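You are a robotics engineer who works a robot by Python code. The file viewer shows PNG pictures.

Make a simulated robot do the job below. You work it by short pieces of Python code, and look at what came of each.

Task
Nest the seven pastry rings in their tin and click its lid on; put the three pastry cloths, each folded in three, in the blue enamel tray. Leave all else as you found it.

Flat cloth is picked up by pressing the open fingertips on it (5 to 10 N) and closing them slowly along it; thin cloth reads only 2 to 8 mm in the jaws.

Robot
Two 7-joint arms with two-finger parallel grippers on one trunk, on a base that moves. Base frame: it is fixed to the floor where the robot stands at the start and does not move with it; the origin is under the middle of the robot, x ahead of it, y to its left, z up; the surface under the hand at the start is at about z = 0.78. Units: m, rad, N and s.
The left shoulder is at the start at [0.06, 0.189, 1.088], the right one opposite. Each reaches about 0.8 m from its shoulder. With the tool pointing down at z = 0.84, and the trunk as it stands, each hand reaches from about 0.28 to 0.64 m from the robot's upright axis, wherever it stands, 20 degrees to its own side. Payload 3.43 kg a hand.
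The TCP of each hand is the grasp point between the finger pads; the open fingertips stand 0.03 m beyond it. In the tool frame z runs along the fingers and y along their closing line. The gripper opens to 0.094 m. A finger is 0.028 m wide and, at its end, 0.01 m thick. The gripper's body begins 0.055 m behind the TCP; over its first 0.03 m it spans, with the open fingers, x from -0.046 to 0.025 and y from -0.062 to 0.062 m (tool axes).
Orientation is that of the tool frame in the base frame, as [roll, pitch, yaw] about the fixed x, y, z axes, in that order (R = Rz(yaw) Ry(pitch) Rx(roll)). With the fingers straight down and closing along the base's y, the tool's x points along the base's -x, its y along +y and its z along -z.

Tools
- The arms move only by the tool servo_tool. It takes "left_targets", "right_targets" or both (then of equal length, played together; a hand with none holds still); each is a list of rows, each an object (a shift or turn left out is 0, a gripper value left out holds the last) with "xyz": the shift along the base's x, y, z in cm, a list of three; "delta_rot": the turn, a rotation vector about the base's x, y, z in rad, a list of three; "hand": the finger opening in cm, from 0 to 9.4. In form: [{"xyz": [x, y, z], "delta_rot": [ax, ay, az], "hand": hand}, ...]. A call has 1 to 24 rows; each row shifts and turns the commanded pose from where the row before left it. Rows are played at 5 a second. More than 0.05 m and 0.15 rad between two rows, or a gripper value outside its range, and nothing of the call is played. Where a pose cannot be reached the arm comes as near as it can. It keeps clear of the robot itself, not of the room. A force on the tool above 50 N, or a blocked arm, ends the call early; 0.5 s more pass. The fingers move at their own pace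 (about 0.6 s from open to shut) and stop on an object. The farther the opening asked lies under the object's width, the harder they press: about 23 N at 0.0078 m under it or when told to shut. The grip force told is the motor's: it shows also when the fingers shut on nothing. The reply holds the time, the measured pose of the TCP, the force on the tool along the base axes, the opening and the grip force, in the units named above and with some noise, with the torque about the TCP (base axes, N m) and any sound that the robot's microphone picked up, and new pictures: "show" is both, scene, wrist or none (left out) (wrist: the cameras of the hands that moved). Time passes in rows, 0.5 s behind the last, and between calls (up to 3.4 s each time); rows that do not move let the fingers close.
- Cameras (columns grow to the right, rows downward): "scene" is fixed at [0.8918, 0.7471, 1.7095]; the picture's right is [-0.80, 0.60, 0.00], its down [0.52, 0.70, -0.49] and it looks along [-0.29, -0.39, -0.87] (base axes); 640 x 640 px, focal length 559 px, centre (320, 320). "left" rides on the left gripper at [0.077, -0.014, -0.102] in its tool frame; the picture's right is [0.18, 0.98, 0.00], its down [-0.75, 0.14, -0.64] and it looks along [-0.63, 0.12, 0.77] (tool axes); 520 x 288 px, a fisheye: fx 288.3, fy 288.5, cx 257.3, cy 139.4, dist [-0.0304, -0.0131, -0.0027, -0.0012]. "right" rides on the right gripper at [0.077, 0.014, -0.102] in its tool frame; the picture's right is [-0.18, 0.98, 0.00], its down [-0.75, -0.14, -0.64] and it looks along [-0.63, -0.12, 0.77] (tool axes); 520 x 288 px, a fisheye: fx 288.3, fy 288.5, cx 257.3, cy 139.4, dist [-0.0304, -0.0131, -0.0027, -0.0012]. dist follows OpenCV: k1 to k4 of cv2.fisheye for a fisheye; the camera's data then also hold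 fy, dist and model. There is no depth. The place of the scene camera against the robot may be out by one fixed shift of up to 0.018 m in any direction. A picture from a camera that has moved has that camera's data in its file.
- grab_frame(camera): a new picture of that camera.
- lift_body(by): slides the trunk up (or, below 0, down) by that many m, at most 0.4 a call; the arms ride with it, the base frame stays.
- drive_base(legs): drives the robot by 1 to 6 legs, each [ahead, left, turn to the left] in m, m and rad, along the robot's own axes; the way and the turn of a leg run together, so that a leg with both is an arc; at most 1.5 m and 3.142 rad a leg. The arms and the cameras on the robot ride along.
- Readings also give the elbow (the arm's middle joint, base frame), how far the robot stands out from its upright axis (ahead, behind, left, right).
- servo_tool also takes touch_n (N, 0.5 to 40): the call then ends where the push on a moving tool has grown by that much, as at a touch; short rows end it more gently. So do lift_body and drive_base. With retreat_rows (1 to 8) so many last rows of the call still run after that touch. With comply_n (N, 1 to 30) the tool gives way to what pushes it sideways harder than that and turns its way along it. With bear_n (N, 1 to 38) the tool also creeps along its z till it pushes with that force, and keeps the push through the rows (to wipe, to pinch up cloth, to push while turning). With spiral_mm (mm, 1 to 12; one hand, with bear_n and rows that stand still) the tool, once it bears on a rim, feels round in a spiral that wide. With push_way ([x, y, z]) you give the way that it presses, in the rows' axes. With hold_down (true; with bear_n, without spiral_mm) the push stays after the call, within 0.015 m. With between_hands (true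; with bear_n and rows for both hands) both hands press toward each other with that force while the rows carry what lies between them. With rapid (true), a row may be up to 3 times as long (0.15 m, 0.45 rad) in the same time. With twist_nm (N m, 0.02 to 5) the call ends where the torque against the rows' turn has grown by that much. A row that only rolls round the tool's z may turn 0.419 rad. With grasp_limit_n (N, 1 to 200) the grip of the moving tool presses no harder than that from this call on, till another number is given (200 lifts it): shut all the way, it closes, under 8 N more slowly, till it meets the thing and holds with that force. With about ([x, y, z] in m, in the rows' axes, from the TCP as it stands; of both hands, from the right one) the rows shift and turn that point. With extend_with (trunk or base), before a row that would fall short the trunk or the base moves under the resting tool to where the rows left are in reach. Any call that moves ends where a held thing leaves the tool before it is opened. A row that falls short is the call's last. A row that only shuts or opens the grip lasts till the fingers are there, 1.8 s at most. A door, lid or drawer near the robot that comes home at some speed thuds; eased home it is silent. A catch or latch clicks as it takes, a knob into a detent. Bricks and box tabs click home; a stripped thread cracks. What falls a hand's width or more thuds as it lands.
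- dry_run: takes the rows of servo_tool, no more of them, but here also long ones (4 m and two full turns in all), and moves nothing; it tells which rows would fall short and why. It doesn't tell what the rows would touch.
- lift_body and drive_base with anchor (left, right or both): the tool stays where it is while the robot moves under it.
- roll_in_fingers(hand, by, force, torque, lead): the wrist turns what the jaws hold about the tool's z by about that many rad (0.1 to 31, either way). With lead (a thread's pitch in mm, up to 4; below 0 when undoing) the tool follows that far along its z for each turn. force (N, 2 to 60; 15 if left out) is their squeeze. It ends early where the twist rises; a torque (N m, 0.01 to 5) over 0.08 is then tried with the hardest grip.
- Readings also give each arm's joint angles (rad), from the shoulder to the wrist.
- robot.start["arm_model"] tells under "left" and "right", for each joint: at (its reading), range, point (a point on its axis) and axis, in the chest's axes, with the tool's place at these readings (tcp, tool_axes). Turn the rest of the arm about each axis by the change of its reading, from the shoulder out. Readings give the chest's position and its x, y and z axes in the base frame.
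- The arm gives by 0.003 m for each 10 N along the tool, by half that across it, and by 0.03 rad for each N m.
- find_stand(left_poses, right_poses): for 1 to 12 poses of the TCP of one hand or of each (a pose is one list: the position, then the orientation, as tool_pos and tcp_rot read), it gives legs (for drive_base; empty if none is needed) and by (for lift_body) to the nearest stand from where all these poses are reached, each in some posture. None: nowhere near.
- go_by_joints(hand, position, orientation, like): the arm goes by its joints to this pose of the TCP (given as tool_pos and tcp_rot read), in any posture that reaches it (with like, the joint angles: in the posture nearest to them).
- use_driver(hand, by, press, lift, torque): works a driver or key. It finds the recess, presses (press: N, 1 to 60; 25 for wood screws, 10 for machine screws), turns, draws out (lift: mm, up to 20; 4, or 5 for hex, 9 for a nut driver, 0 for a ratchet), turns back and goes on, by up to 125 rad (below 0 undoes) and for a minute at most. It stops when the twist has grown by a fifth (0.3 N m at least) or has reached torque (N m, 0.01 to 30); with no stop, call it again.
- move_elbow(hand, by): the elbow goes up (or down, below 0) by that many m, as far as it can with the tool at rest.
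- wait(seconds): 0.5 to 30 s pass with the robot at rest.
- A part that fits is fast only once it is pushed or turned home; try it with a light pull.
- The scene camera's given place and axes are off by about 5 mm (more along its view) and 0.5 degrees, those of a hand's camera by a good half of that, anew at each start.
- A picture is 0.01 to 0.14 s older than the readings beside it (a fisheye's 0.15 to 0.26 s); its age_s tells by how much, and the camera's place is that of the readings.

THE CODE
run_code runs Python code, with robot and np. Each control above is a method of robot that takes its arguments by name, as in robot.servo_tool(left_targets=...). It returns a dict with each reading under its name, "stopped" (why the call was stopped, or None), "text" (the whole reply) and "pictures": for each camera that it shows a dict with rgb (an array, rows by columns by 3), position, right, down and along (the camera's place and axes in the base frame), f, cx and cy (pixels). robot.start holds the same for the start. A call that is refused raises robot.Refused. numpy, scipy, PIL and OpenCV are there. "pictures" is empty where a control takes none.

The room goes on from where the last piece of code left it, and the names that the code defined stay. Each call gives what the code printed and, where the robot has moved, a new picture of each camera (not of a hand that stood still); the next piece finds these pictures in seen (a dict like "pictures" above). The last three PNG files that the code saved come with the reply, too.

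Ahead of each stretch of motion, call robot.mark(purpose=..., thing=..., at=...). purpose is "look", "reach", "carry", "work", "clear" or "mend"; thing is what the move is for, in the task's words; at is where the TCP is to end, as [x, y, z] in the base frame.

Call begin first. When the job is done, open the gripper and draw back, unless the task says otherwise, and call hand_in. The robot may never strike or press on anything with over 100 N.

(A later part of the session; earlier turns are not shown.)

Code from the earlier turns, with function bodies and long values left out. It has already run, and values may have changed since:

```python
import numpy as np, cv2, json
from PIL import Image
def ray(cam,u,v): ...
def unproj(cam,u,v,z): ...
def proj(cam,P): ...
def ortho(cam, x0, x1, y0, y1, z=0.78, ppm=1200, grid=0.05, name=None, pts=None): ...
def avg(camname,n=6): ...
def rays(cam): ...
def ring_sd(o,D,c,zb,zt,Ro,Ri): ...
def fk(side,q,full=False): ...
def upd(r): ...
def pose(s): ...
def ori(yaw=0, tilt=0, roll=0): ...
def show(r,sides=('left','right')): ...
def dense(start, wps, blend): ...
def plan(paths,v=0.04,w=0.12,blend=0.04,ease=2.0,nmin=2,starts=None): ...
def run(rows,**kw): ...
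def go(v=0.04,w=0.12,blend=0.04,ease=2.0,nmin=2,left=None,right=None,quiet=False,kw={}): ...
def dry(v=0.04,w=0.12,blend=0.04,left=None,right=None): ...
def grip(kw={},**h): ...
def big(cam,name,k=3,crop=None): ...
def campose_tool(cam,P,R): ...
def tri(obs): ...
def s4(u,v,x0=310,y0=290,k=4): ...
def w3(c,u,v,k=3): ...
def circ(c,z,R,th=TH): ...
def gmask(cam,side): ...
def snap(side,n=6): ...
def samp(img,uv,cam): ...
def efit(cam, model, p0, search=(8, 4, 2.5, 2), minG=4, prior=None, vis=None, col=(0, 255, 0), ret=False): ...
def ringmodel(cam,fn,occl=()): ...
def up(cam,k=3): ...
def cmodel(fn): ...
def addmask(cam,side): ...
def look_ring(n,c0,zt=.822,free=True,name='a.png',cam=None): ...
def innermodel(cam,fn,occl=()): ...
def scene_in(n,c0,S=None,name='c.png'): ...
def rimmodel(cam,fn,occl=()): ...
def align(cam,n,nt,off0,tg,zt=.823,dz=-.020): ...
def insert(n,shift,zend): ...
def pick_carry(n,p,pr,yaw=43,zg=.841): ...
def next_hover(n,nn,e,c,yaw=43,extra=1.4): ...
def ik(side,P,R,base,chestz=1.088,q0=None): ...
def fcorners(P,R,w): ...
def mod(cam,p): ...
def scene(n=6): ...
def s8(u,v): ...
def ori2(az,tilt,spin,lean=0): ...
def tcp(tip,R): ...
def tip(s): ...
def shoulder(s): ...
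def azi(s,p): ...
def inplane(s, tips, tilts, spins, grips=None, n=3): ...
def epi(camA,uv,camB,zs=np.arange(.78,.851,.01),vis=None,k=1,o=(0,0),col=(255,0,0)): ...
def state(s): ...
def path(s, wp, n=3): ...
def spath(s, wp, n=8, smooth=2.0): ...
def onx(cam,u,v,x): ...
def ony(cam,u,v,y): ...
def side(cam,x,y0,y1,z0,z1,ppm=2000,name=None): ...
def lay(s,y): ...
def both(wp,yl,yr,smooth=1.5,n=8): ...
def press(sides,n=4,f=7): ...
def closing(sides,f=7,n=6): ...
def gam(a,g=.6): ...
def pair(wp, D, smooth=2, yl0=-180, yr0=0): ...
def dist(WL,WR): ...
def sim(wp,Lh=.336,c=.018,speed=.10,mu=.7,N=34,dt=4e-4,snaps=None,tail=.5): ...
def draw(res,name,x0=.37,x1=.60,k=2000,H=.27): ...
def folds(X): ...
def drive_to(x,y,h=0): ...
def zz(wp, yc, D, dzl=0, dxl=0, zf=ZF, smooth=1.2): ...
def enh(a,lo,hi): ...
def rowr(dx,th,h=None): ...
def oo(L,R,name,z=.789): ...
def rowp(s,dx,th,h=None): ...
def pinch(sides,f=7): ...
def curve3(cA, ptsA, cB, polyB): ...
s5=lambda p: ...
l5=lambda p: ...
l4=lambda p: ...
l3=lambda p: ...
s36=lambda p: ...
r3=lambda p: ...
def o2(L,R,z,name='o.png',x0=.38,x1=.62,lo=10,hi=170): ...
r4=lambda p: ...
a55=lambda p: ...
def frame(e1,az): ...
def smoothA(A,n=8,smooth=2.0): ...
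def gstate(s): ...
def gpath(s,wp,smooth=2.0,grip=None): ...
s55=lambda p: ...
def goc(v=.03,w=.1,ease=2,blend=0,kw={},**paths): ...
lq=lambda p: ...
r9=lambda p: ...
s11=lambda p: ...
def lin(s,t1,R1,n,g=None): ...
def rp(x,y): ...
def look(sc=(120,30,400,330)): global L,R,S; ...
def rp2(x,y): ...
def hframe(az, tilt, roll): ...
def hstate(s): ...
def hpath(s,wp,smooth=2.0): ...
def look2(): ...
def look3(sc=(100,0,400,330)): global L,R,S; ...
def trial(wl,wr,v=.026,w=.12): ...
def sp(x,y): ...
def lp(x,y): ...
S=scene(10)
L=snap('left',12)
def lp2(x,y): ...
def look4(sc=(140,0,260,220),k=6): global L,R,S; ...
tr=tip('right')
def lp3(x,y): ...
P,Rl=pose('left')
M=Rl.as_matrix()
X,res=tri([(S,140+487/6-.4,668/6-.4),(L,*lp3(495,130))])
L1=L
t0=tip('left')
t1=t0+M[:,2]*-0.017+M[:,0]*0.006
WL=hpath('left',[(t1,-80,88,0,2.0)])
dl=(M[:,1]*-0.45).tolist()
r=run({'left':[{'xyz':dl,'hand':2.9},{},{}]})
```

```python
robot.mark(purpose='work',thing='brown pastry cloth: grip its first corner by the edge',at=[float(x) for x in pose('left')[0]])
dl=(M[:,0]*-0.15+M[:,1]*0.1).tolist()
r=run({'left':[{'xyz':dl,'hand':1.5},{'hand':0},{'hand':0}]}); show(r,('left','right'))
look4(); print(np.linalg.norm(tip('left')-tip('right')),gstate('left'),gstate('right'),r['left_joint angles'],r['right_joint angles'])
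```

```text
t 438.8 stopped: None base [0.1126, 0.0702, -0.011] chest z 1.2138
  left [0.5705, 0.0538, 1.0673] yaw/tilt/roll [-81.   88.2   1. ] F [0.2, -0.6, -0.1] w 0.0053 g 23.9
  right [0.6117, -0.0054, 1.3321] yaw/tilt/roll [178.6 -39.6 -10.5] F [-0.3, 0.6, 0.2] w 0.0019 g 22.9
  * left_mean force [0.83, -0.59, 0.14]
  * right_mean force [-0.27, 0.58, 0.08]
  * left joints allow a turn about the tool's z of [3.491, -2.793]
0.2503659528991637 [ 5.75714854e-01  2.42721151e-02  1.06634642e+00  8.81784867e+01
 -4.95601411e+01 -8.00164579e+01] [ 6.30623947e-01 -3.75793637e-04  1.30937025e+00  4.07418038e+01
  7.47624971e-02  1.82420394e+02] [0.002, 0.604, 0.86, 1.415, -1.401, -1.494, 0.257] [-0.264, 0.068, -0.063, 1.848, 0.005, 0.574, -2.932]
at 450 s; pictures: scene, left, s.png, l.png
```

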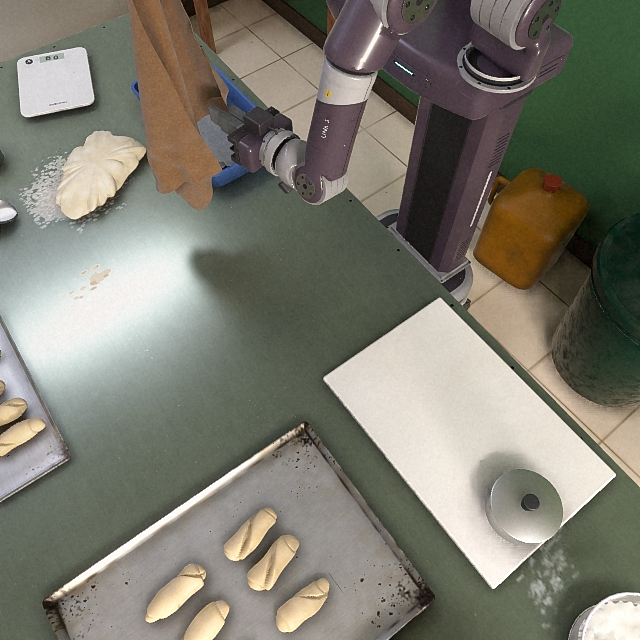

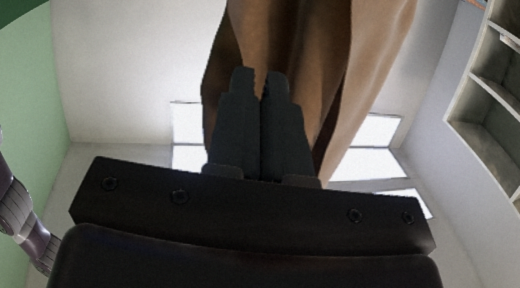

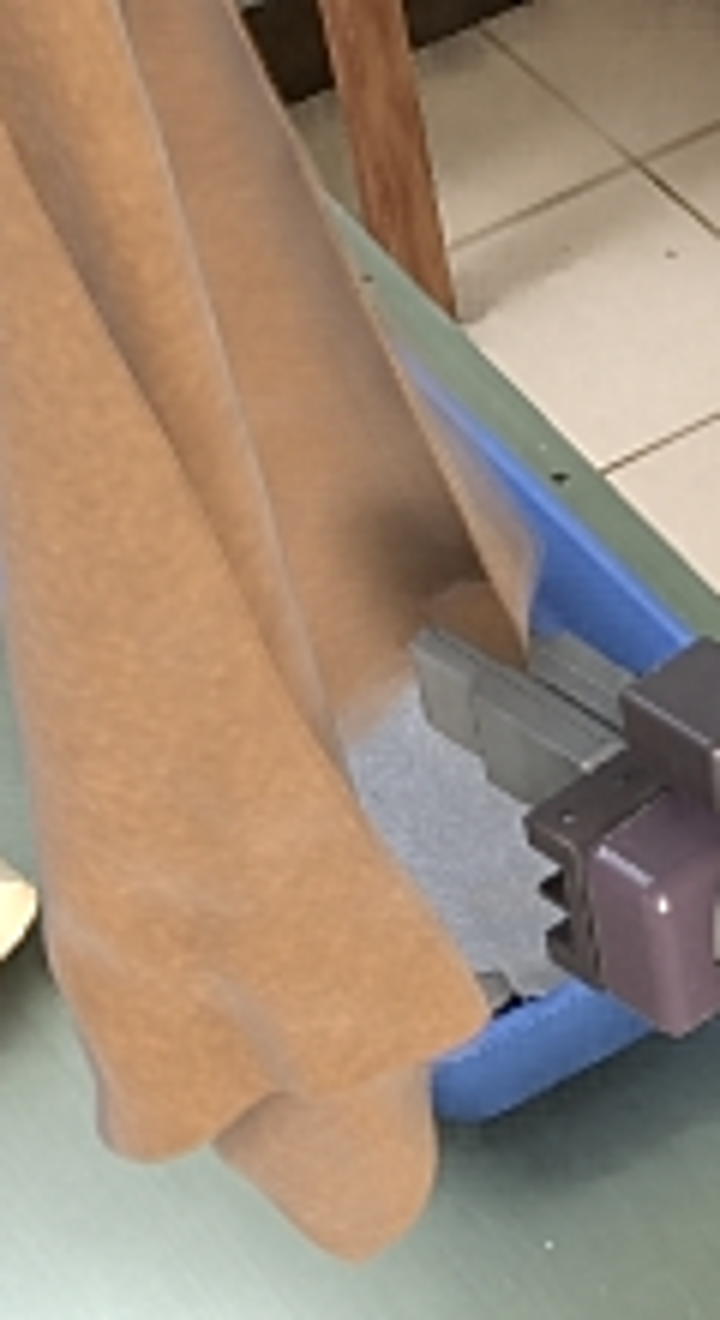

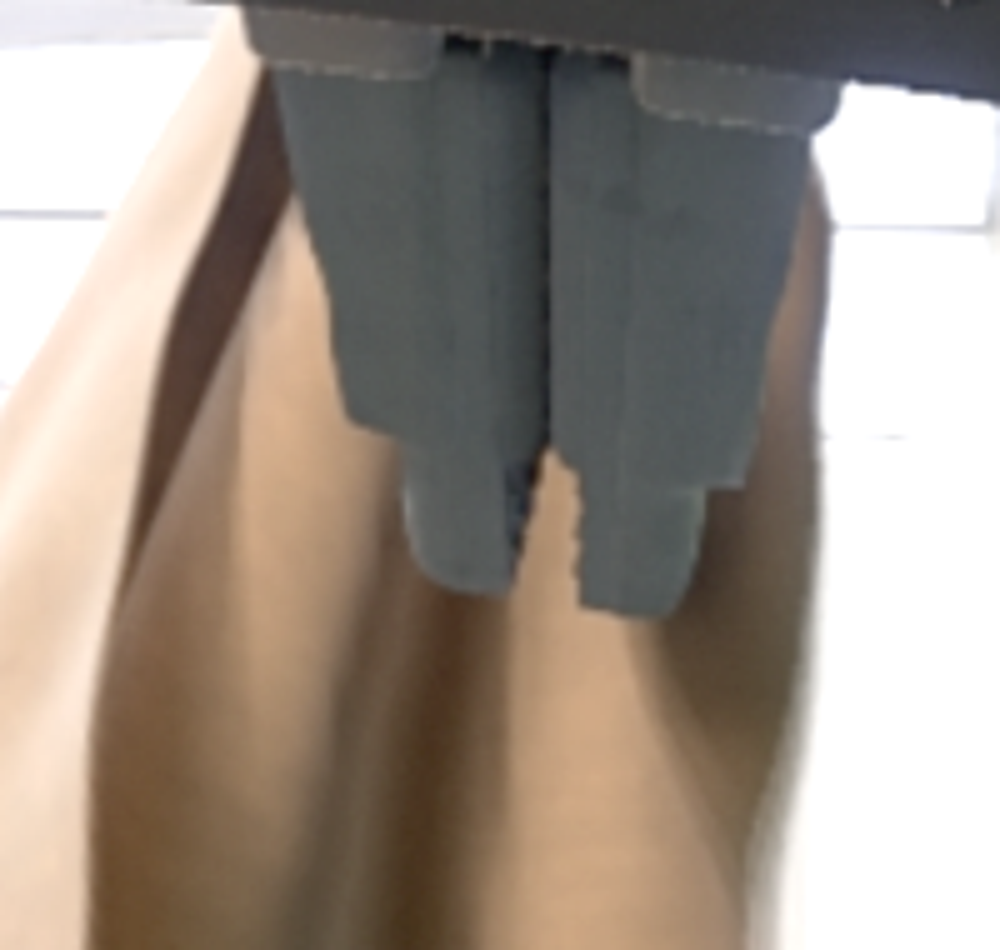

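```python
S=scene(12); L=snap('left',12); R=snap('right',6)
a=S['rgb'][60:140,185:255].astype(float); big(np.clip((a/255)**0.8*255*1.35,0,255).astype(np.uint8),'s.png',12)
a=L['rgb'][0:190,170:370].astype(float); g=np.clip((a/255)**0.55*255*1.4,0,255).astype(np.uint8); big(g[::-1,::-1].copy(),'l.png',5)
r=robot.grab_frame(camera='left'); print({k:r[k] for k in r if 'width' in k or 'grasp' in k})
big(R,'r.png',3,(180,40,420,220))
```

```text
{}
at 471 s; pictures: s.png, l.png, r.png
```

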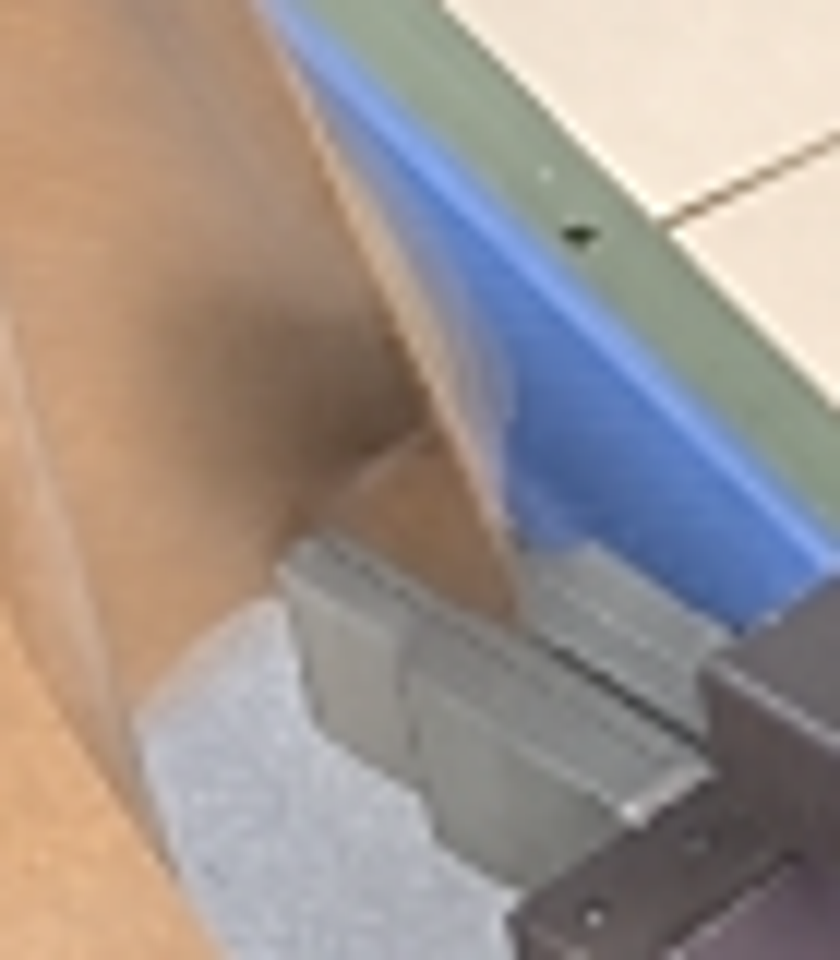

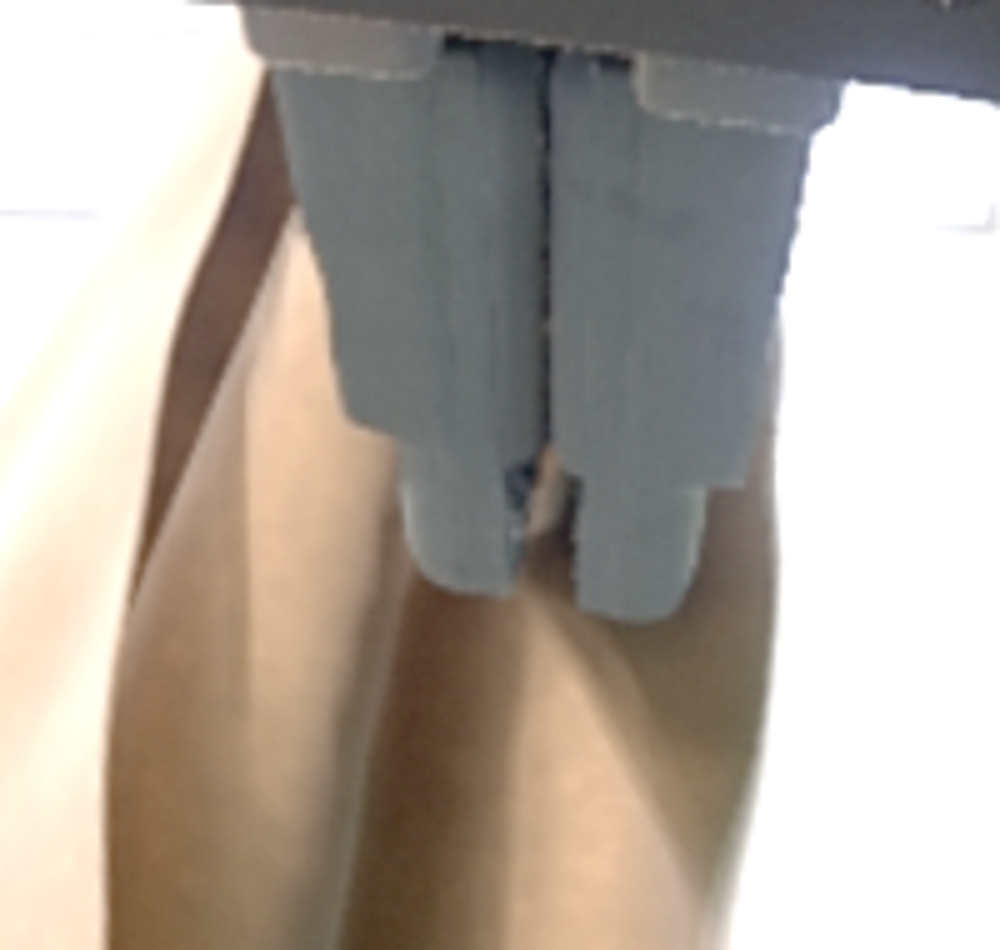

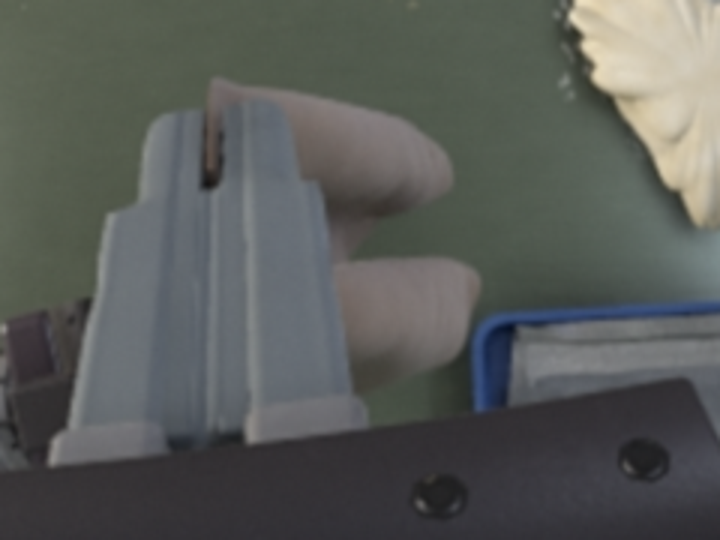

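```python
r=upd(robot.wait(seconds=0.5)); show(r,('left','right'))
ims=[]
for i in range(3):
    c_=scene(1); a=c_['rgb'][60:140,185:255].astype(float)
    ims.append(np.array(Image.fromarray(np.clip((a/255)**0.8*255*1.35,0,255).astype(np.uint8)).resize((490,560),Image.BICUBIC)))
Image.fromarray(np.hstack(ims)).save('s.png')
ims=[]
for i in range(3):
    c_=snap('left',1); a=c_['rgb'][0:190,190:330].astype(float); g=np.clip((a/255)**0.55*255*1.4,0,255).astype(np.uint8)[::-1,::-1]
    ims.append(np.array(Image.fromarray(g.copy()).resize((490,665),Image.BICUBIC)))
Image.fromarray(np.hstack(ims)).save('l.png')
```

```text
t 475.1 stopped: None base [0.1126, 0.0702, -0.011] chest z 1.2138
  left [0.5702, 0.0537, 1.0675] yaw/tilt/roll [-81.   88.3   1. ] F [0.8, -0.4, 0.0] w 0.0056 g 23.1
  right [0.6116, -0.0054, 1.3322] yaw/tilt/roll [178.6 -39.6 -10.5] F [-0.3, 0.4, 0.0] w 0.0019 g 22.9
  * left_mean force [0.54, -0.64, -0.01]
  * right_mean force [-0.18, 0.44, 0.13]
at 475 s; pictures: scene, s.png, l.png
```

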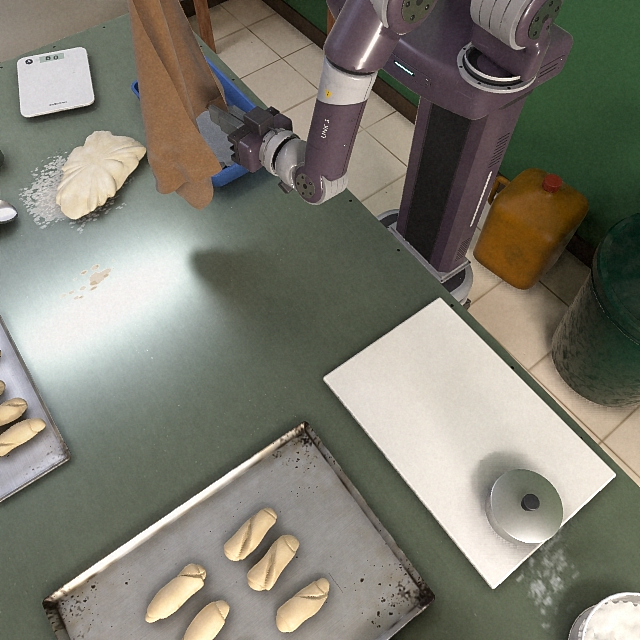

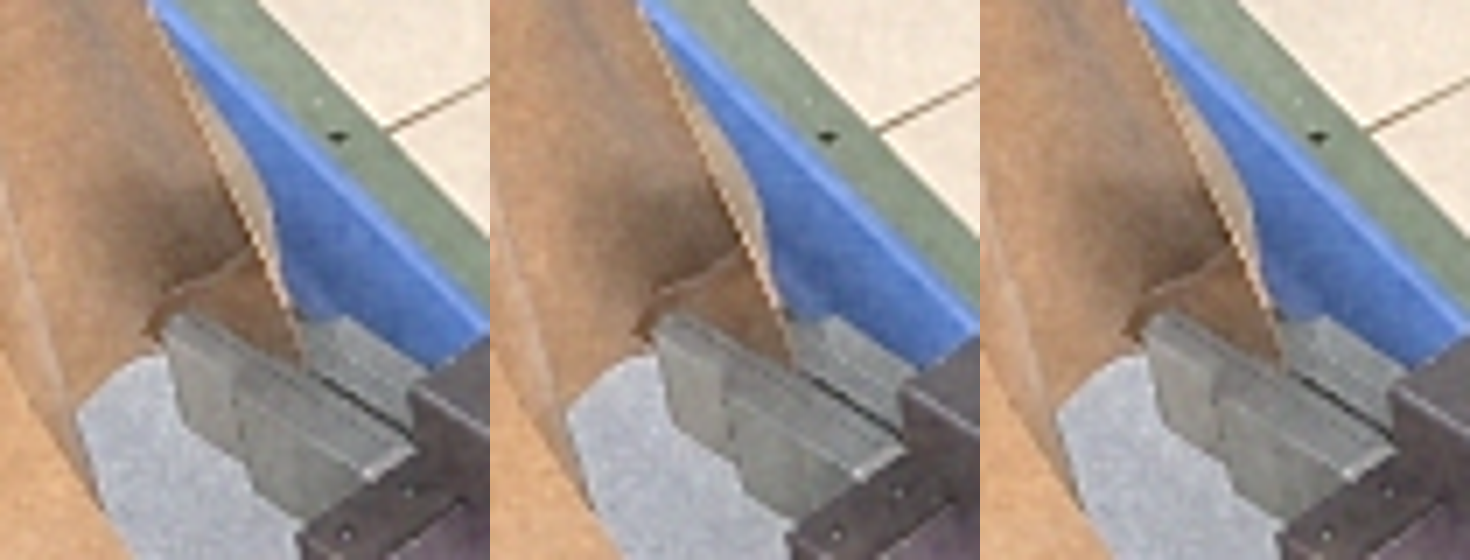

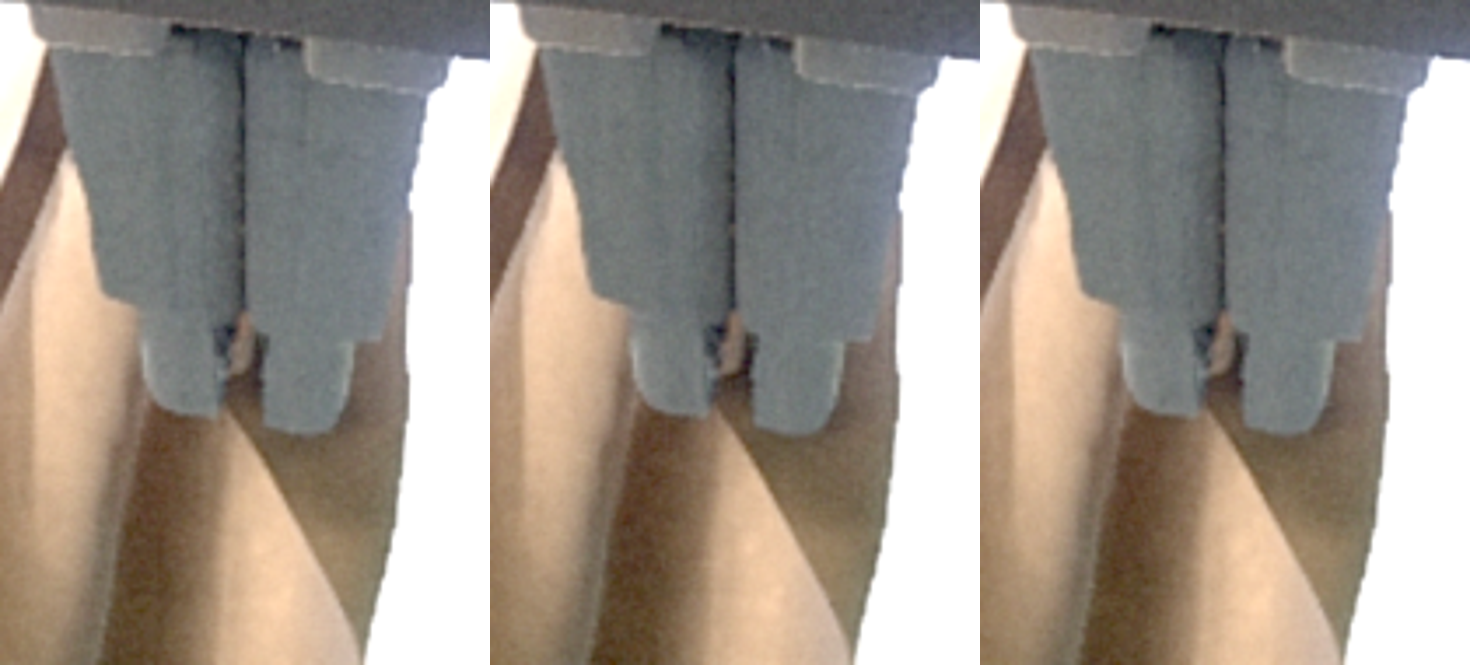

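```python
robot.mark(purpose='mend',thing='brown pastry cloth: take the corner just above its curled tip',at=[float(x) for x in pose('left')[0]+[0,0,.017]])
d1=(M[:,0]*-0.85+M[:,2]*0.15).tolist()
r=run({'left':[{'xyz':d1,'hand':2.2},{'xyz':d1},{},{}]}); show(r,('left',))
look4()
```

```text
t 476.0 stopped: None base [0.1126, 0.0701, -0.011] chest z 1.2138
  left [0.571, 0.05, 1.0842] yaw/tilt/roll [-78.8  88.2  -1.2] F [0.5, -0.6, -0.3] w 0.0217 g 0.1
  * left_mean force [0.43, -0.8, -0.07]
  * right_mean force [-0.18, 0.42, 0.2]
  * left joints allow a turn about the tool's z of [3.491, -2.793]
at 476 s; pictures: scene, left, s.png, l.png
```

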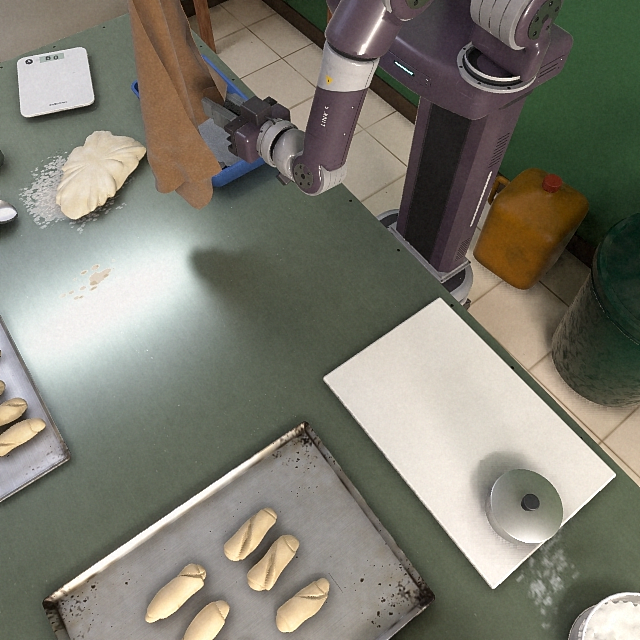

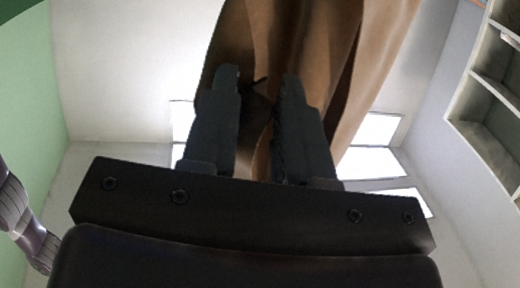

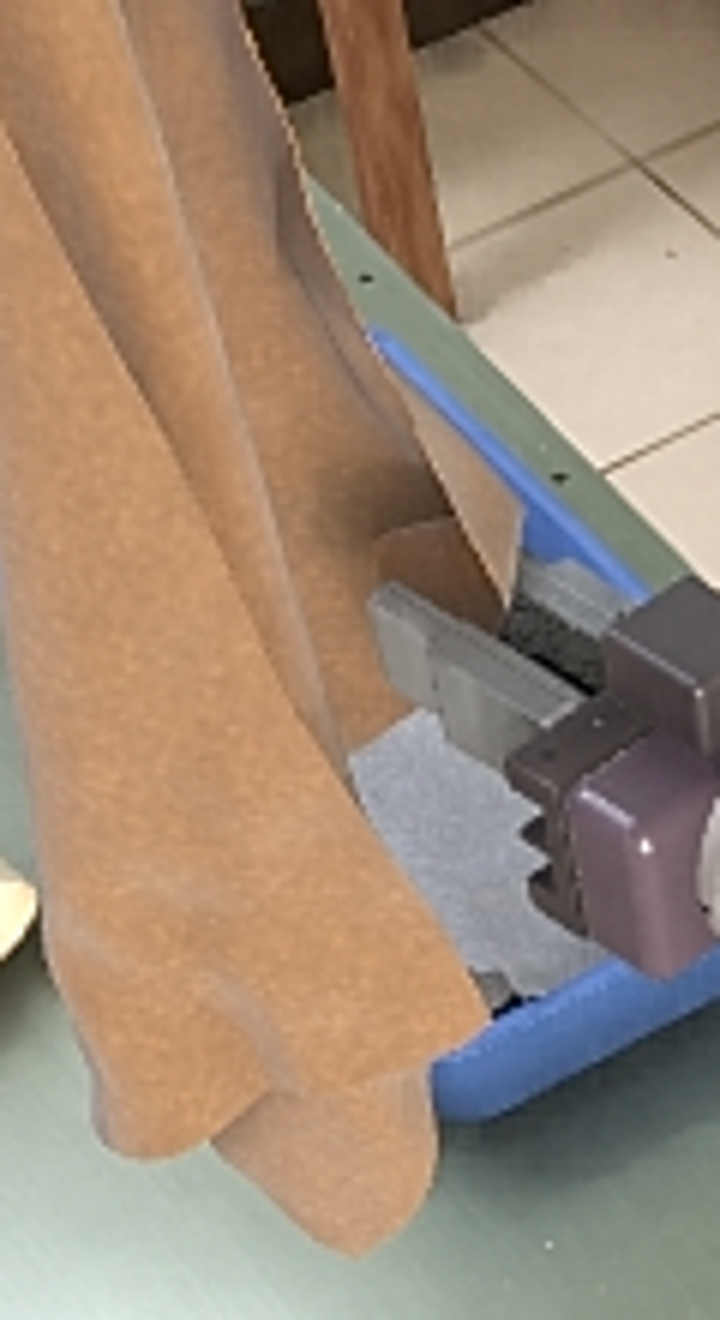

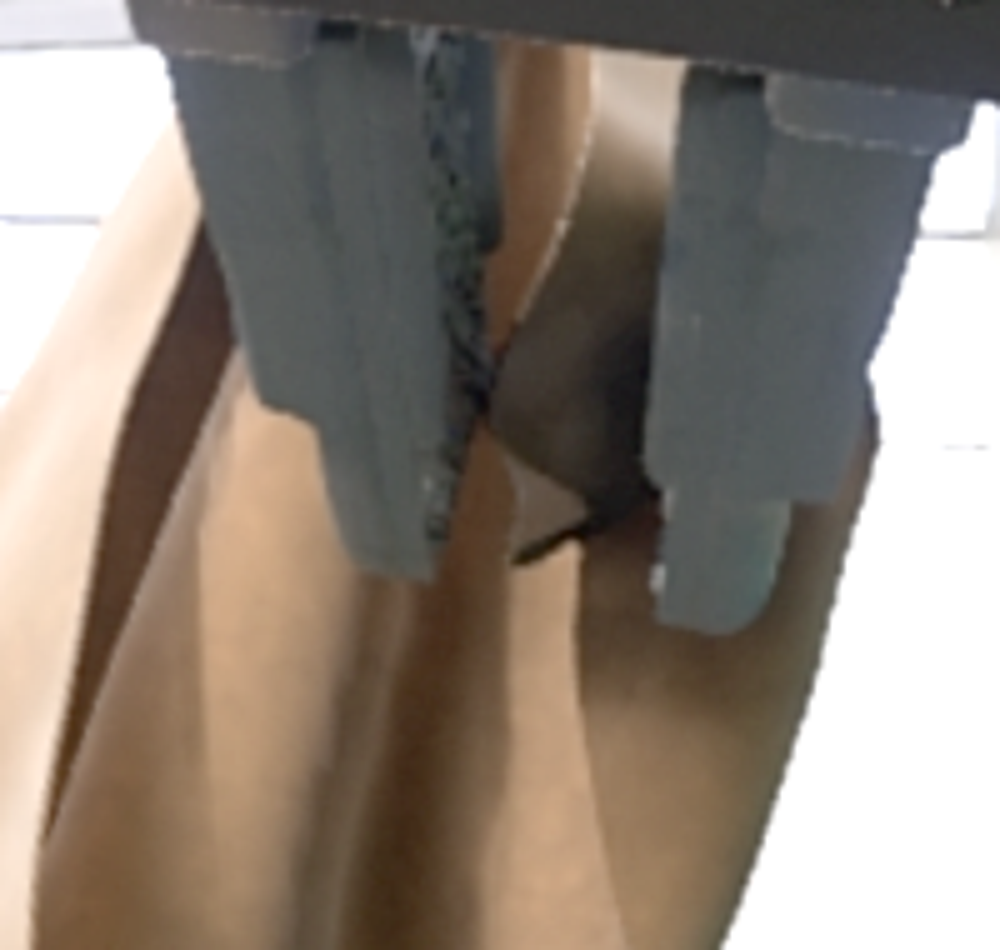

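```python
d1=(M[:,1]*-0.95+M[:,2]*0.4).tolist()
r=run({'left':[{'xyz':d1,'hand':4.1},{'xyz':d1,'hand':6.0},{},{}]}); show(r,('left',))
look4()
```

```text
t 477.3 stopped: None base [0.1126, 0.0701, -0.011] chest z 1.2138
  left [0.5528, 0.0387, 1.0844] yaw/tilt/roll [-77.3  88.2  -2.7] F [0.6, -0.4, 0.1] w 0.0595 g 0.1
  * left_mean force [0.07, -0.7, 0.01]
  * right_mean force [0.07, 0.38, 0.03]
  * left joints allow a turn about the tool's z of [3.491, -2.793]
at 478 s; pictures: scene, left, s.png, l.png
```

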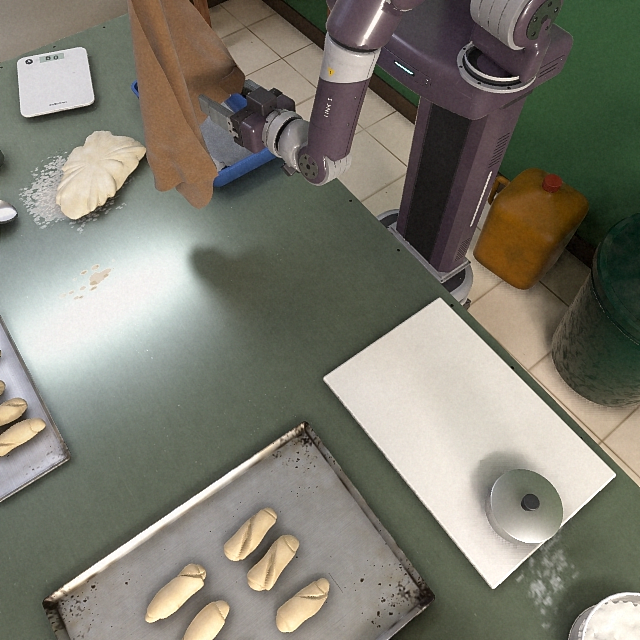

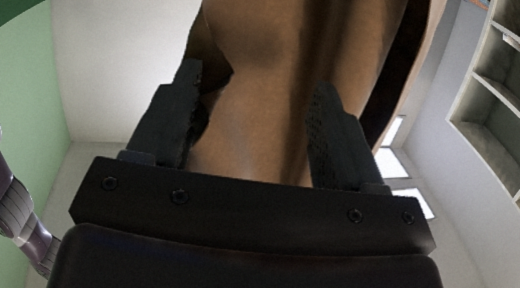

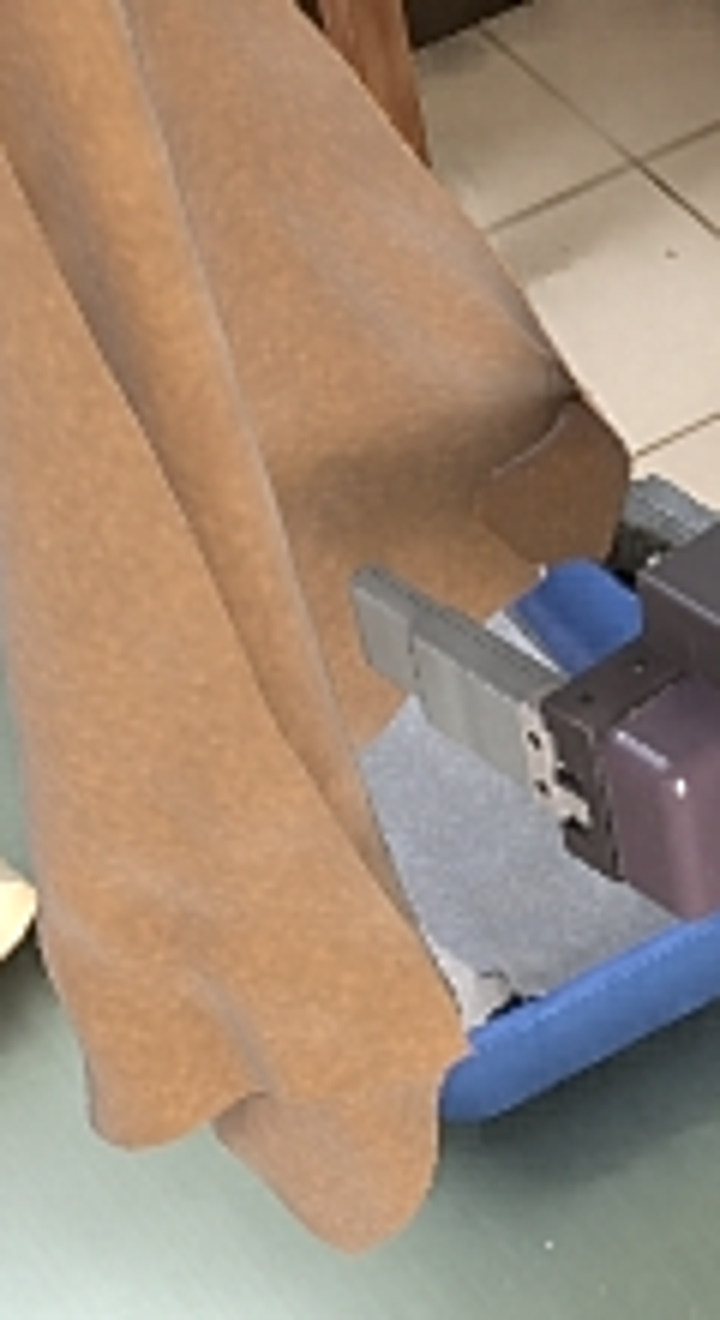

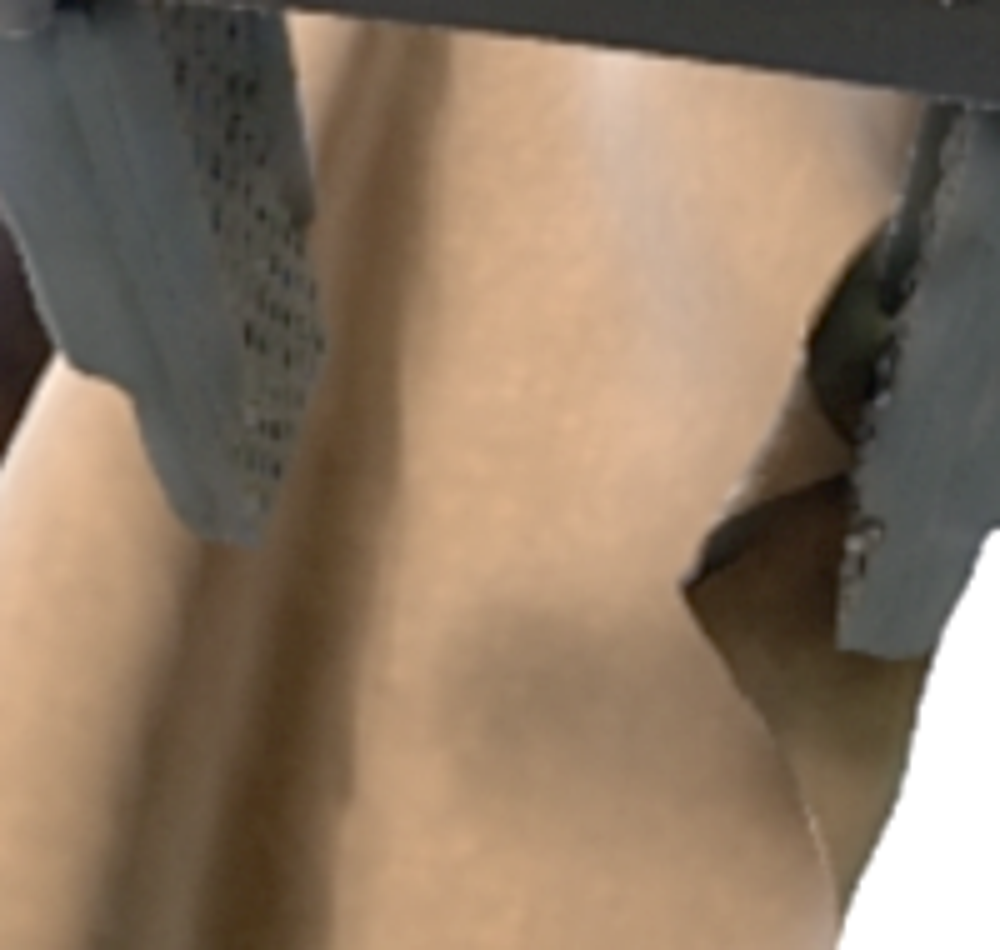

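```python
S=scene(12); L=snap('left',16); R=snap('right',6)
a=S['rgb'][55:115,205:270].astype(float); big(np.clip((a/255)**0.7*255*1.35,0,255).astype(np.uint8),'s.png',14)
a=L['rgb'][20:180,140:260].astype(float); g=np.clip((a/255)**0.5*255*1.7,0,255).astype(np.uint8); big(g[::-1,::-1].copy(),'l.png',7)
P,Rl=pose('left'); M=Rl.as_matrix()
for nm,q in [('tip top',[-.014,-.03,.03]),('tip bot',[.014,-.03,.03]),('tcp top',[-.014,-.03,0]),('tcp bot',[.014,-.03,0])]:
    X=P+M@np.array(q); u,v=proj(S,X); ul,vl=proj(L,X); print(nm,round((u-205+.5)*14),round((v-55+.5)*14),round((260-ul-.5)*7),round((180-vl-.5)*7))
big(R,'r.png',3,(180,40,420,220))
```

```text
tip top 372 279 432 510
tip bot 410 487 404 828
tcp top 547 387 504 264
tcp bot 581 594 486 617
at 478 s; pictures: s.png, l.png, r.png
```

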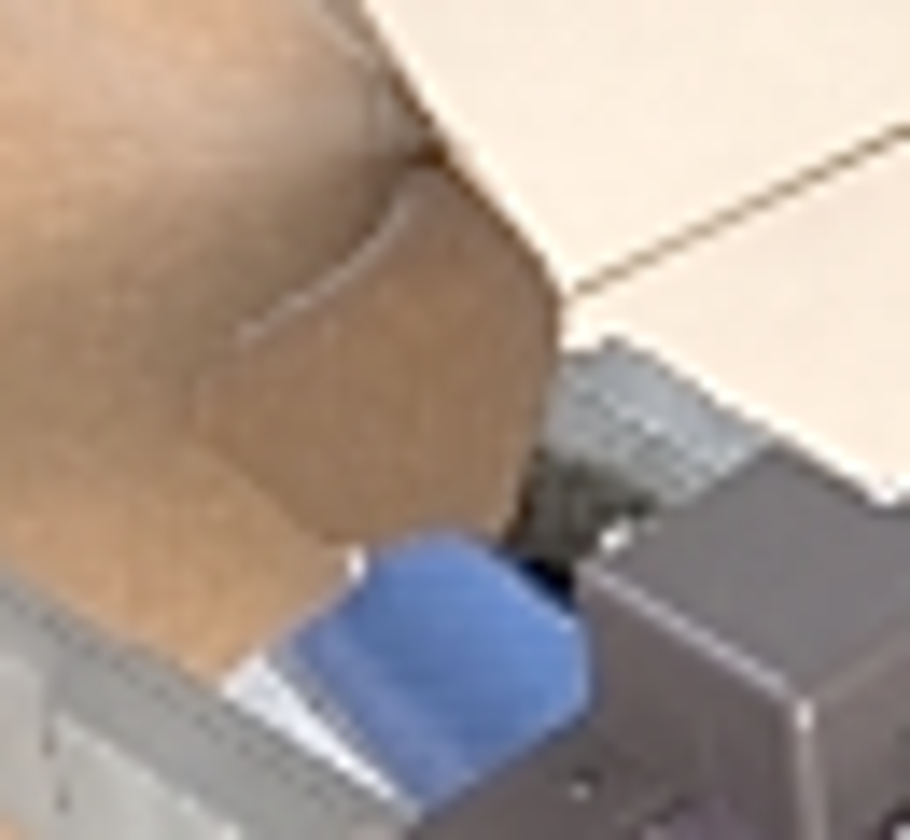

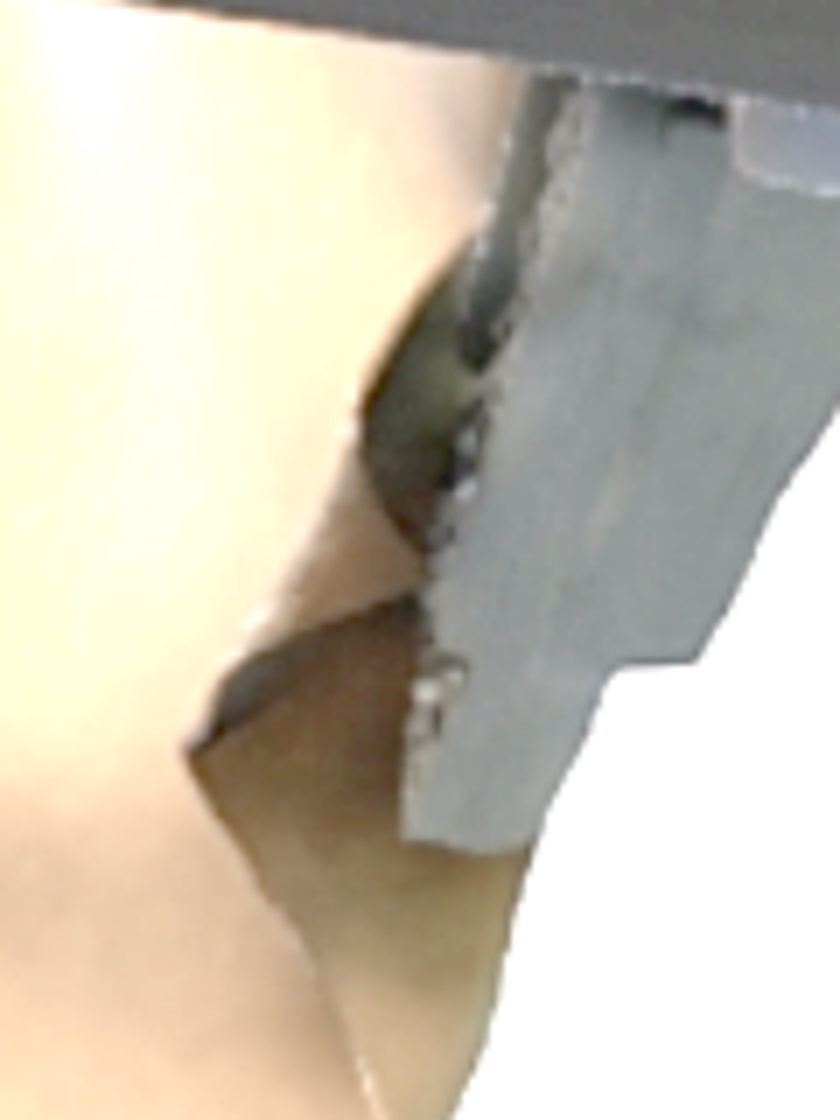

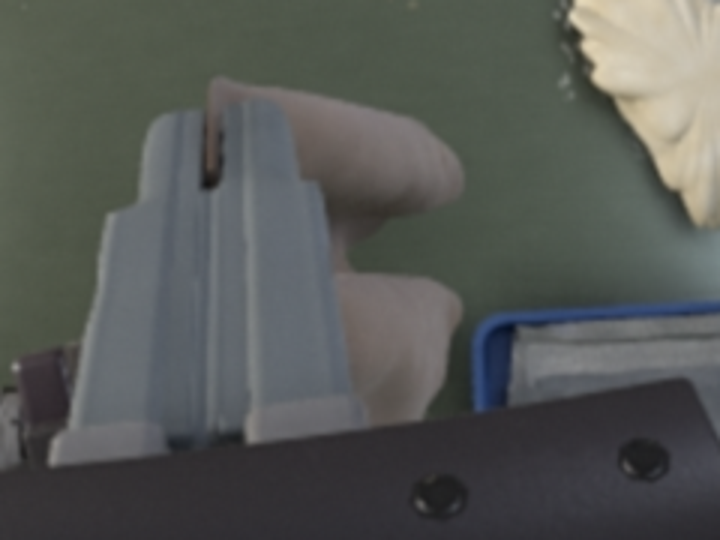

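```python
d1=(M[:,1]*-0.85+M[:,0]*0.4+M[:,2]*0.3).tolist()
r=run({'left':[{'xyz':d1,'hand':7.7},{'xyz':d1,'hand':9.4},{},{}]}); show(r,('left','right'))
def look5():
    global S,L
    S=scene(2); S=scene(8); L=snap('left',10)
    a=S['rgb'][0:220,140:300].astype(float); big(np.clip((a/255)**0.9*255*1.3,0,255).astype(np.uint8),'s.png',5)
    a=L['rgb'][0:200,100:420].astype(float); g=np.clip((a/255)**0.65*255*1.3,0,255).astype(np.uint8); big(g[::-1,::-1].copy(),'l.png',4)
look5()
```

```text
t 479.4 stopped: None base [0.1126, 0.0702, -0.011] chest z 1.2138
  left [0.5373, 0.0303, 1.076] yaw/tilt/roll [-74.9  88.2  -5. ] F [0.7, -0.7, -0.1] w 0.0936 g 0.1
  right [0.6117, -0.0054, 1.3321] yaw/tilt/roll [178.6 -39.6 -10.5] F [0.0, 0.4, 0.0] w 0.0019 g 23.2
  * left_mean force [0.42, -0.66, -0.15]
  * right_mean force [0.05, 0.33, 0.05]
  * left joints allow a turn about the tool's z of [3.491, -2.967]
at 484 s; pictures: scene, left, s.png, l.png
```

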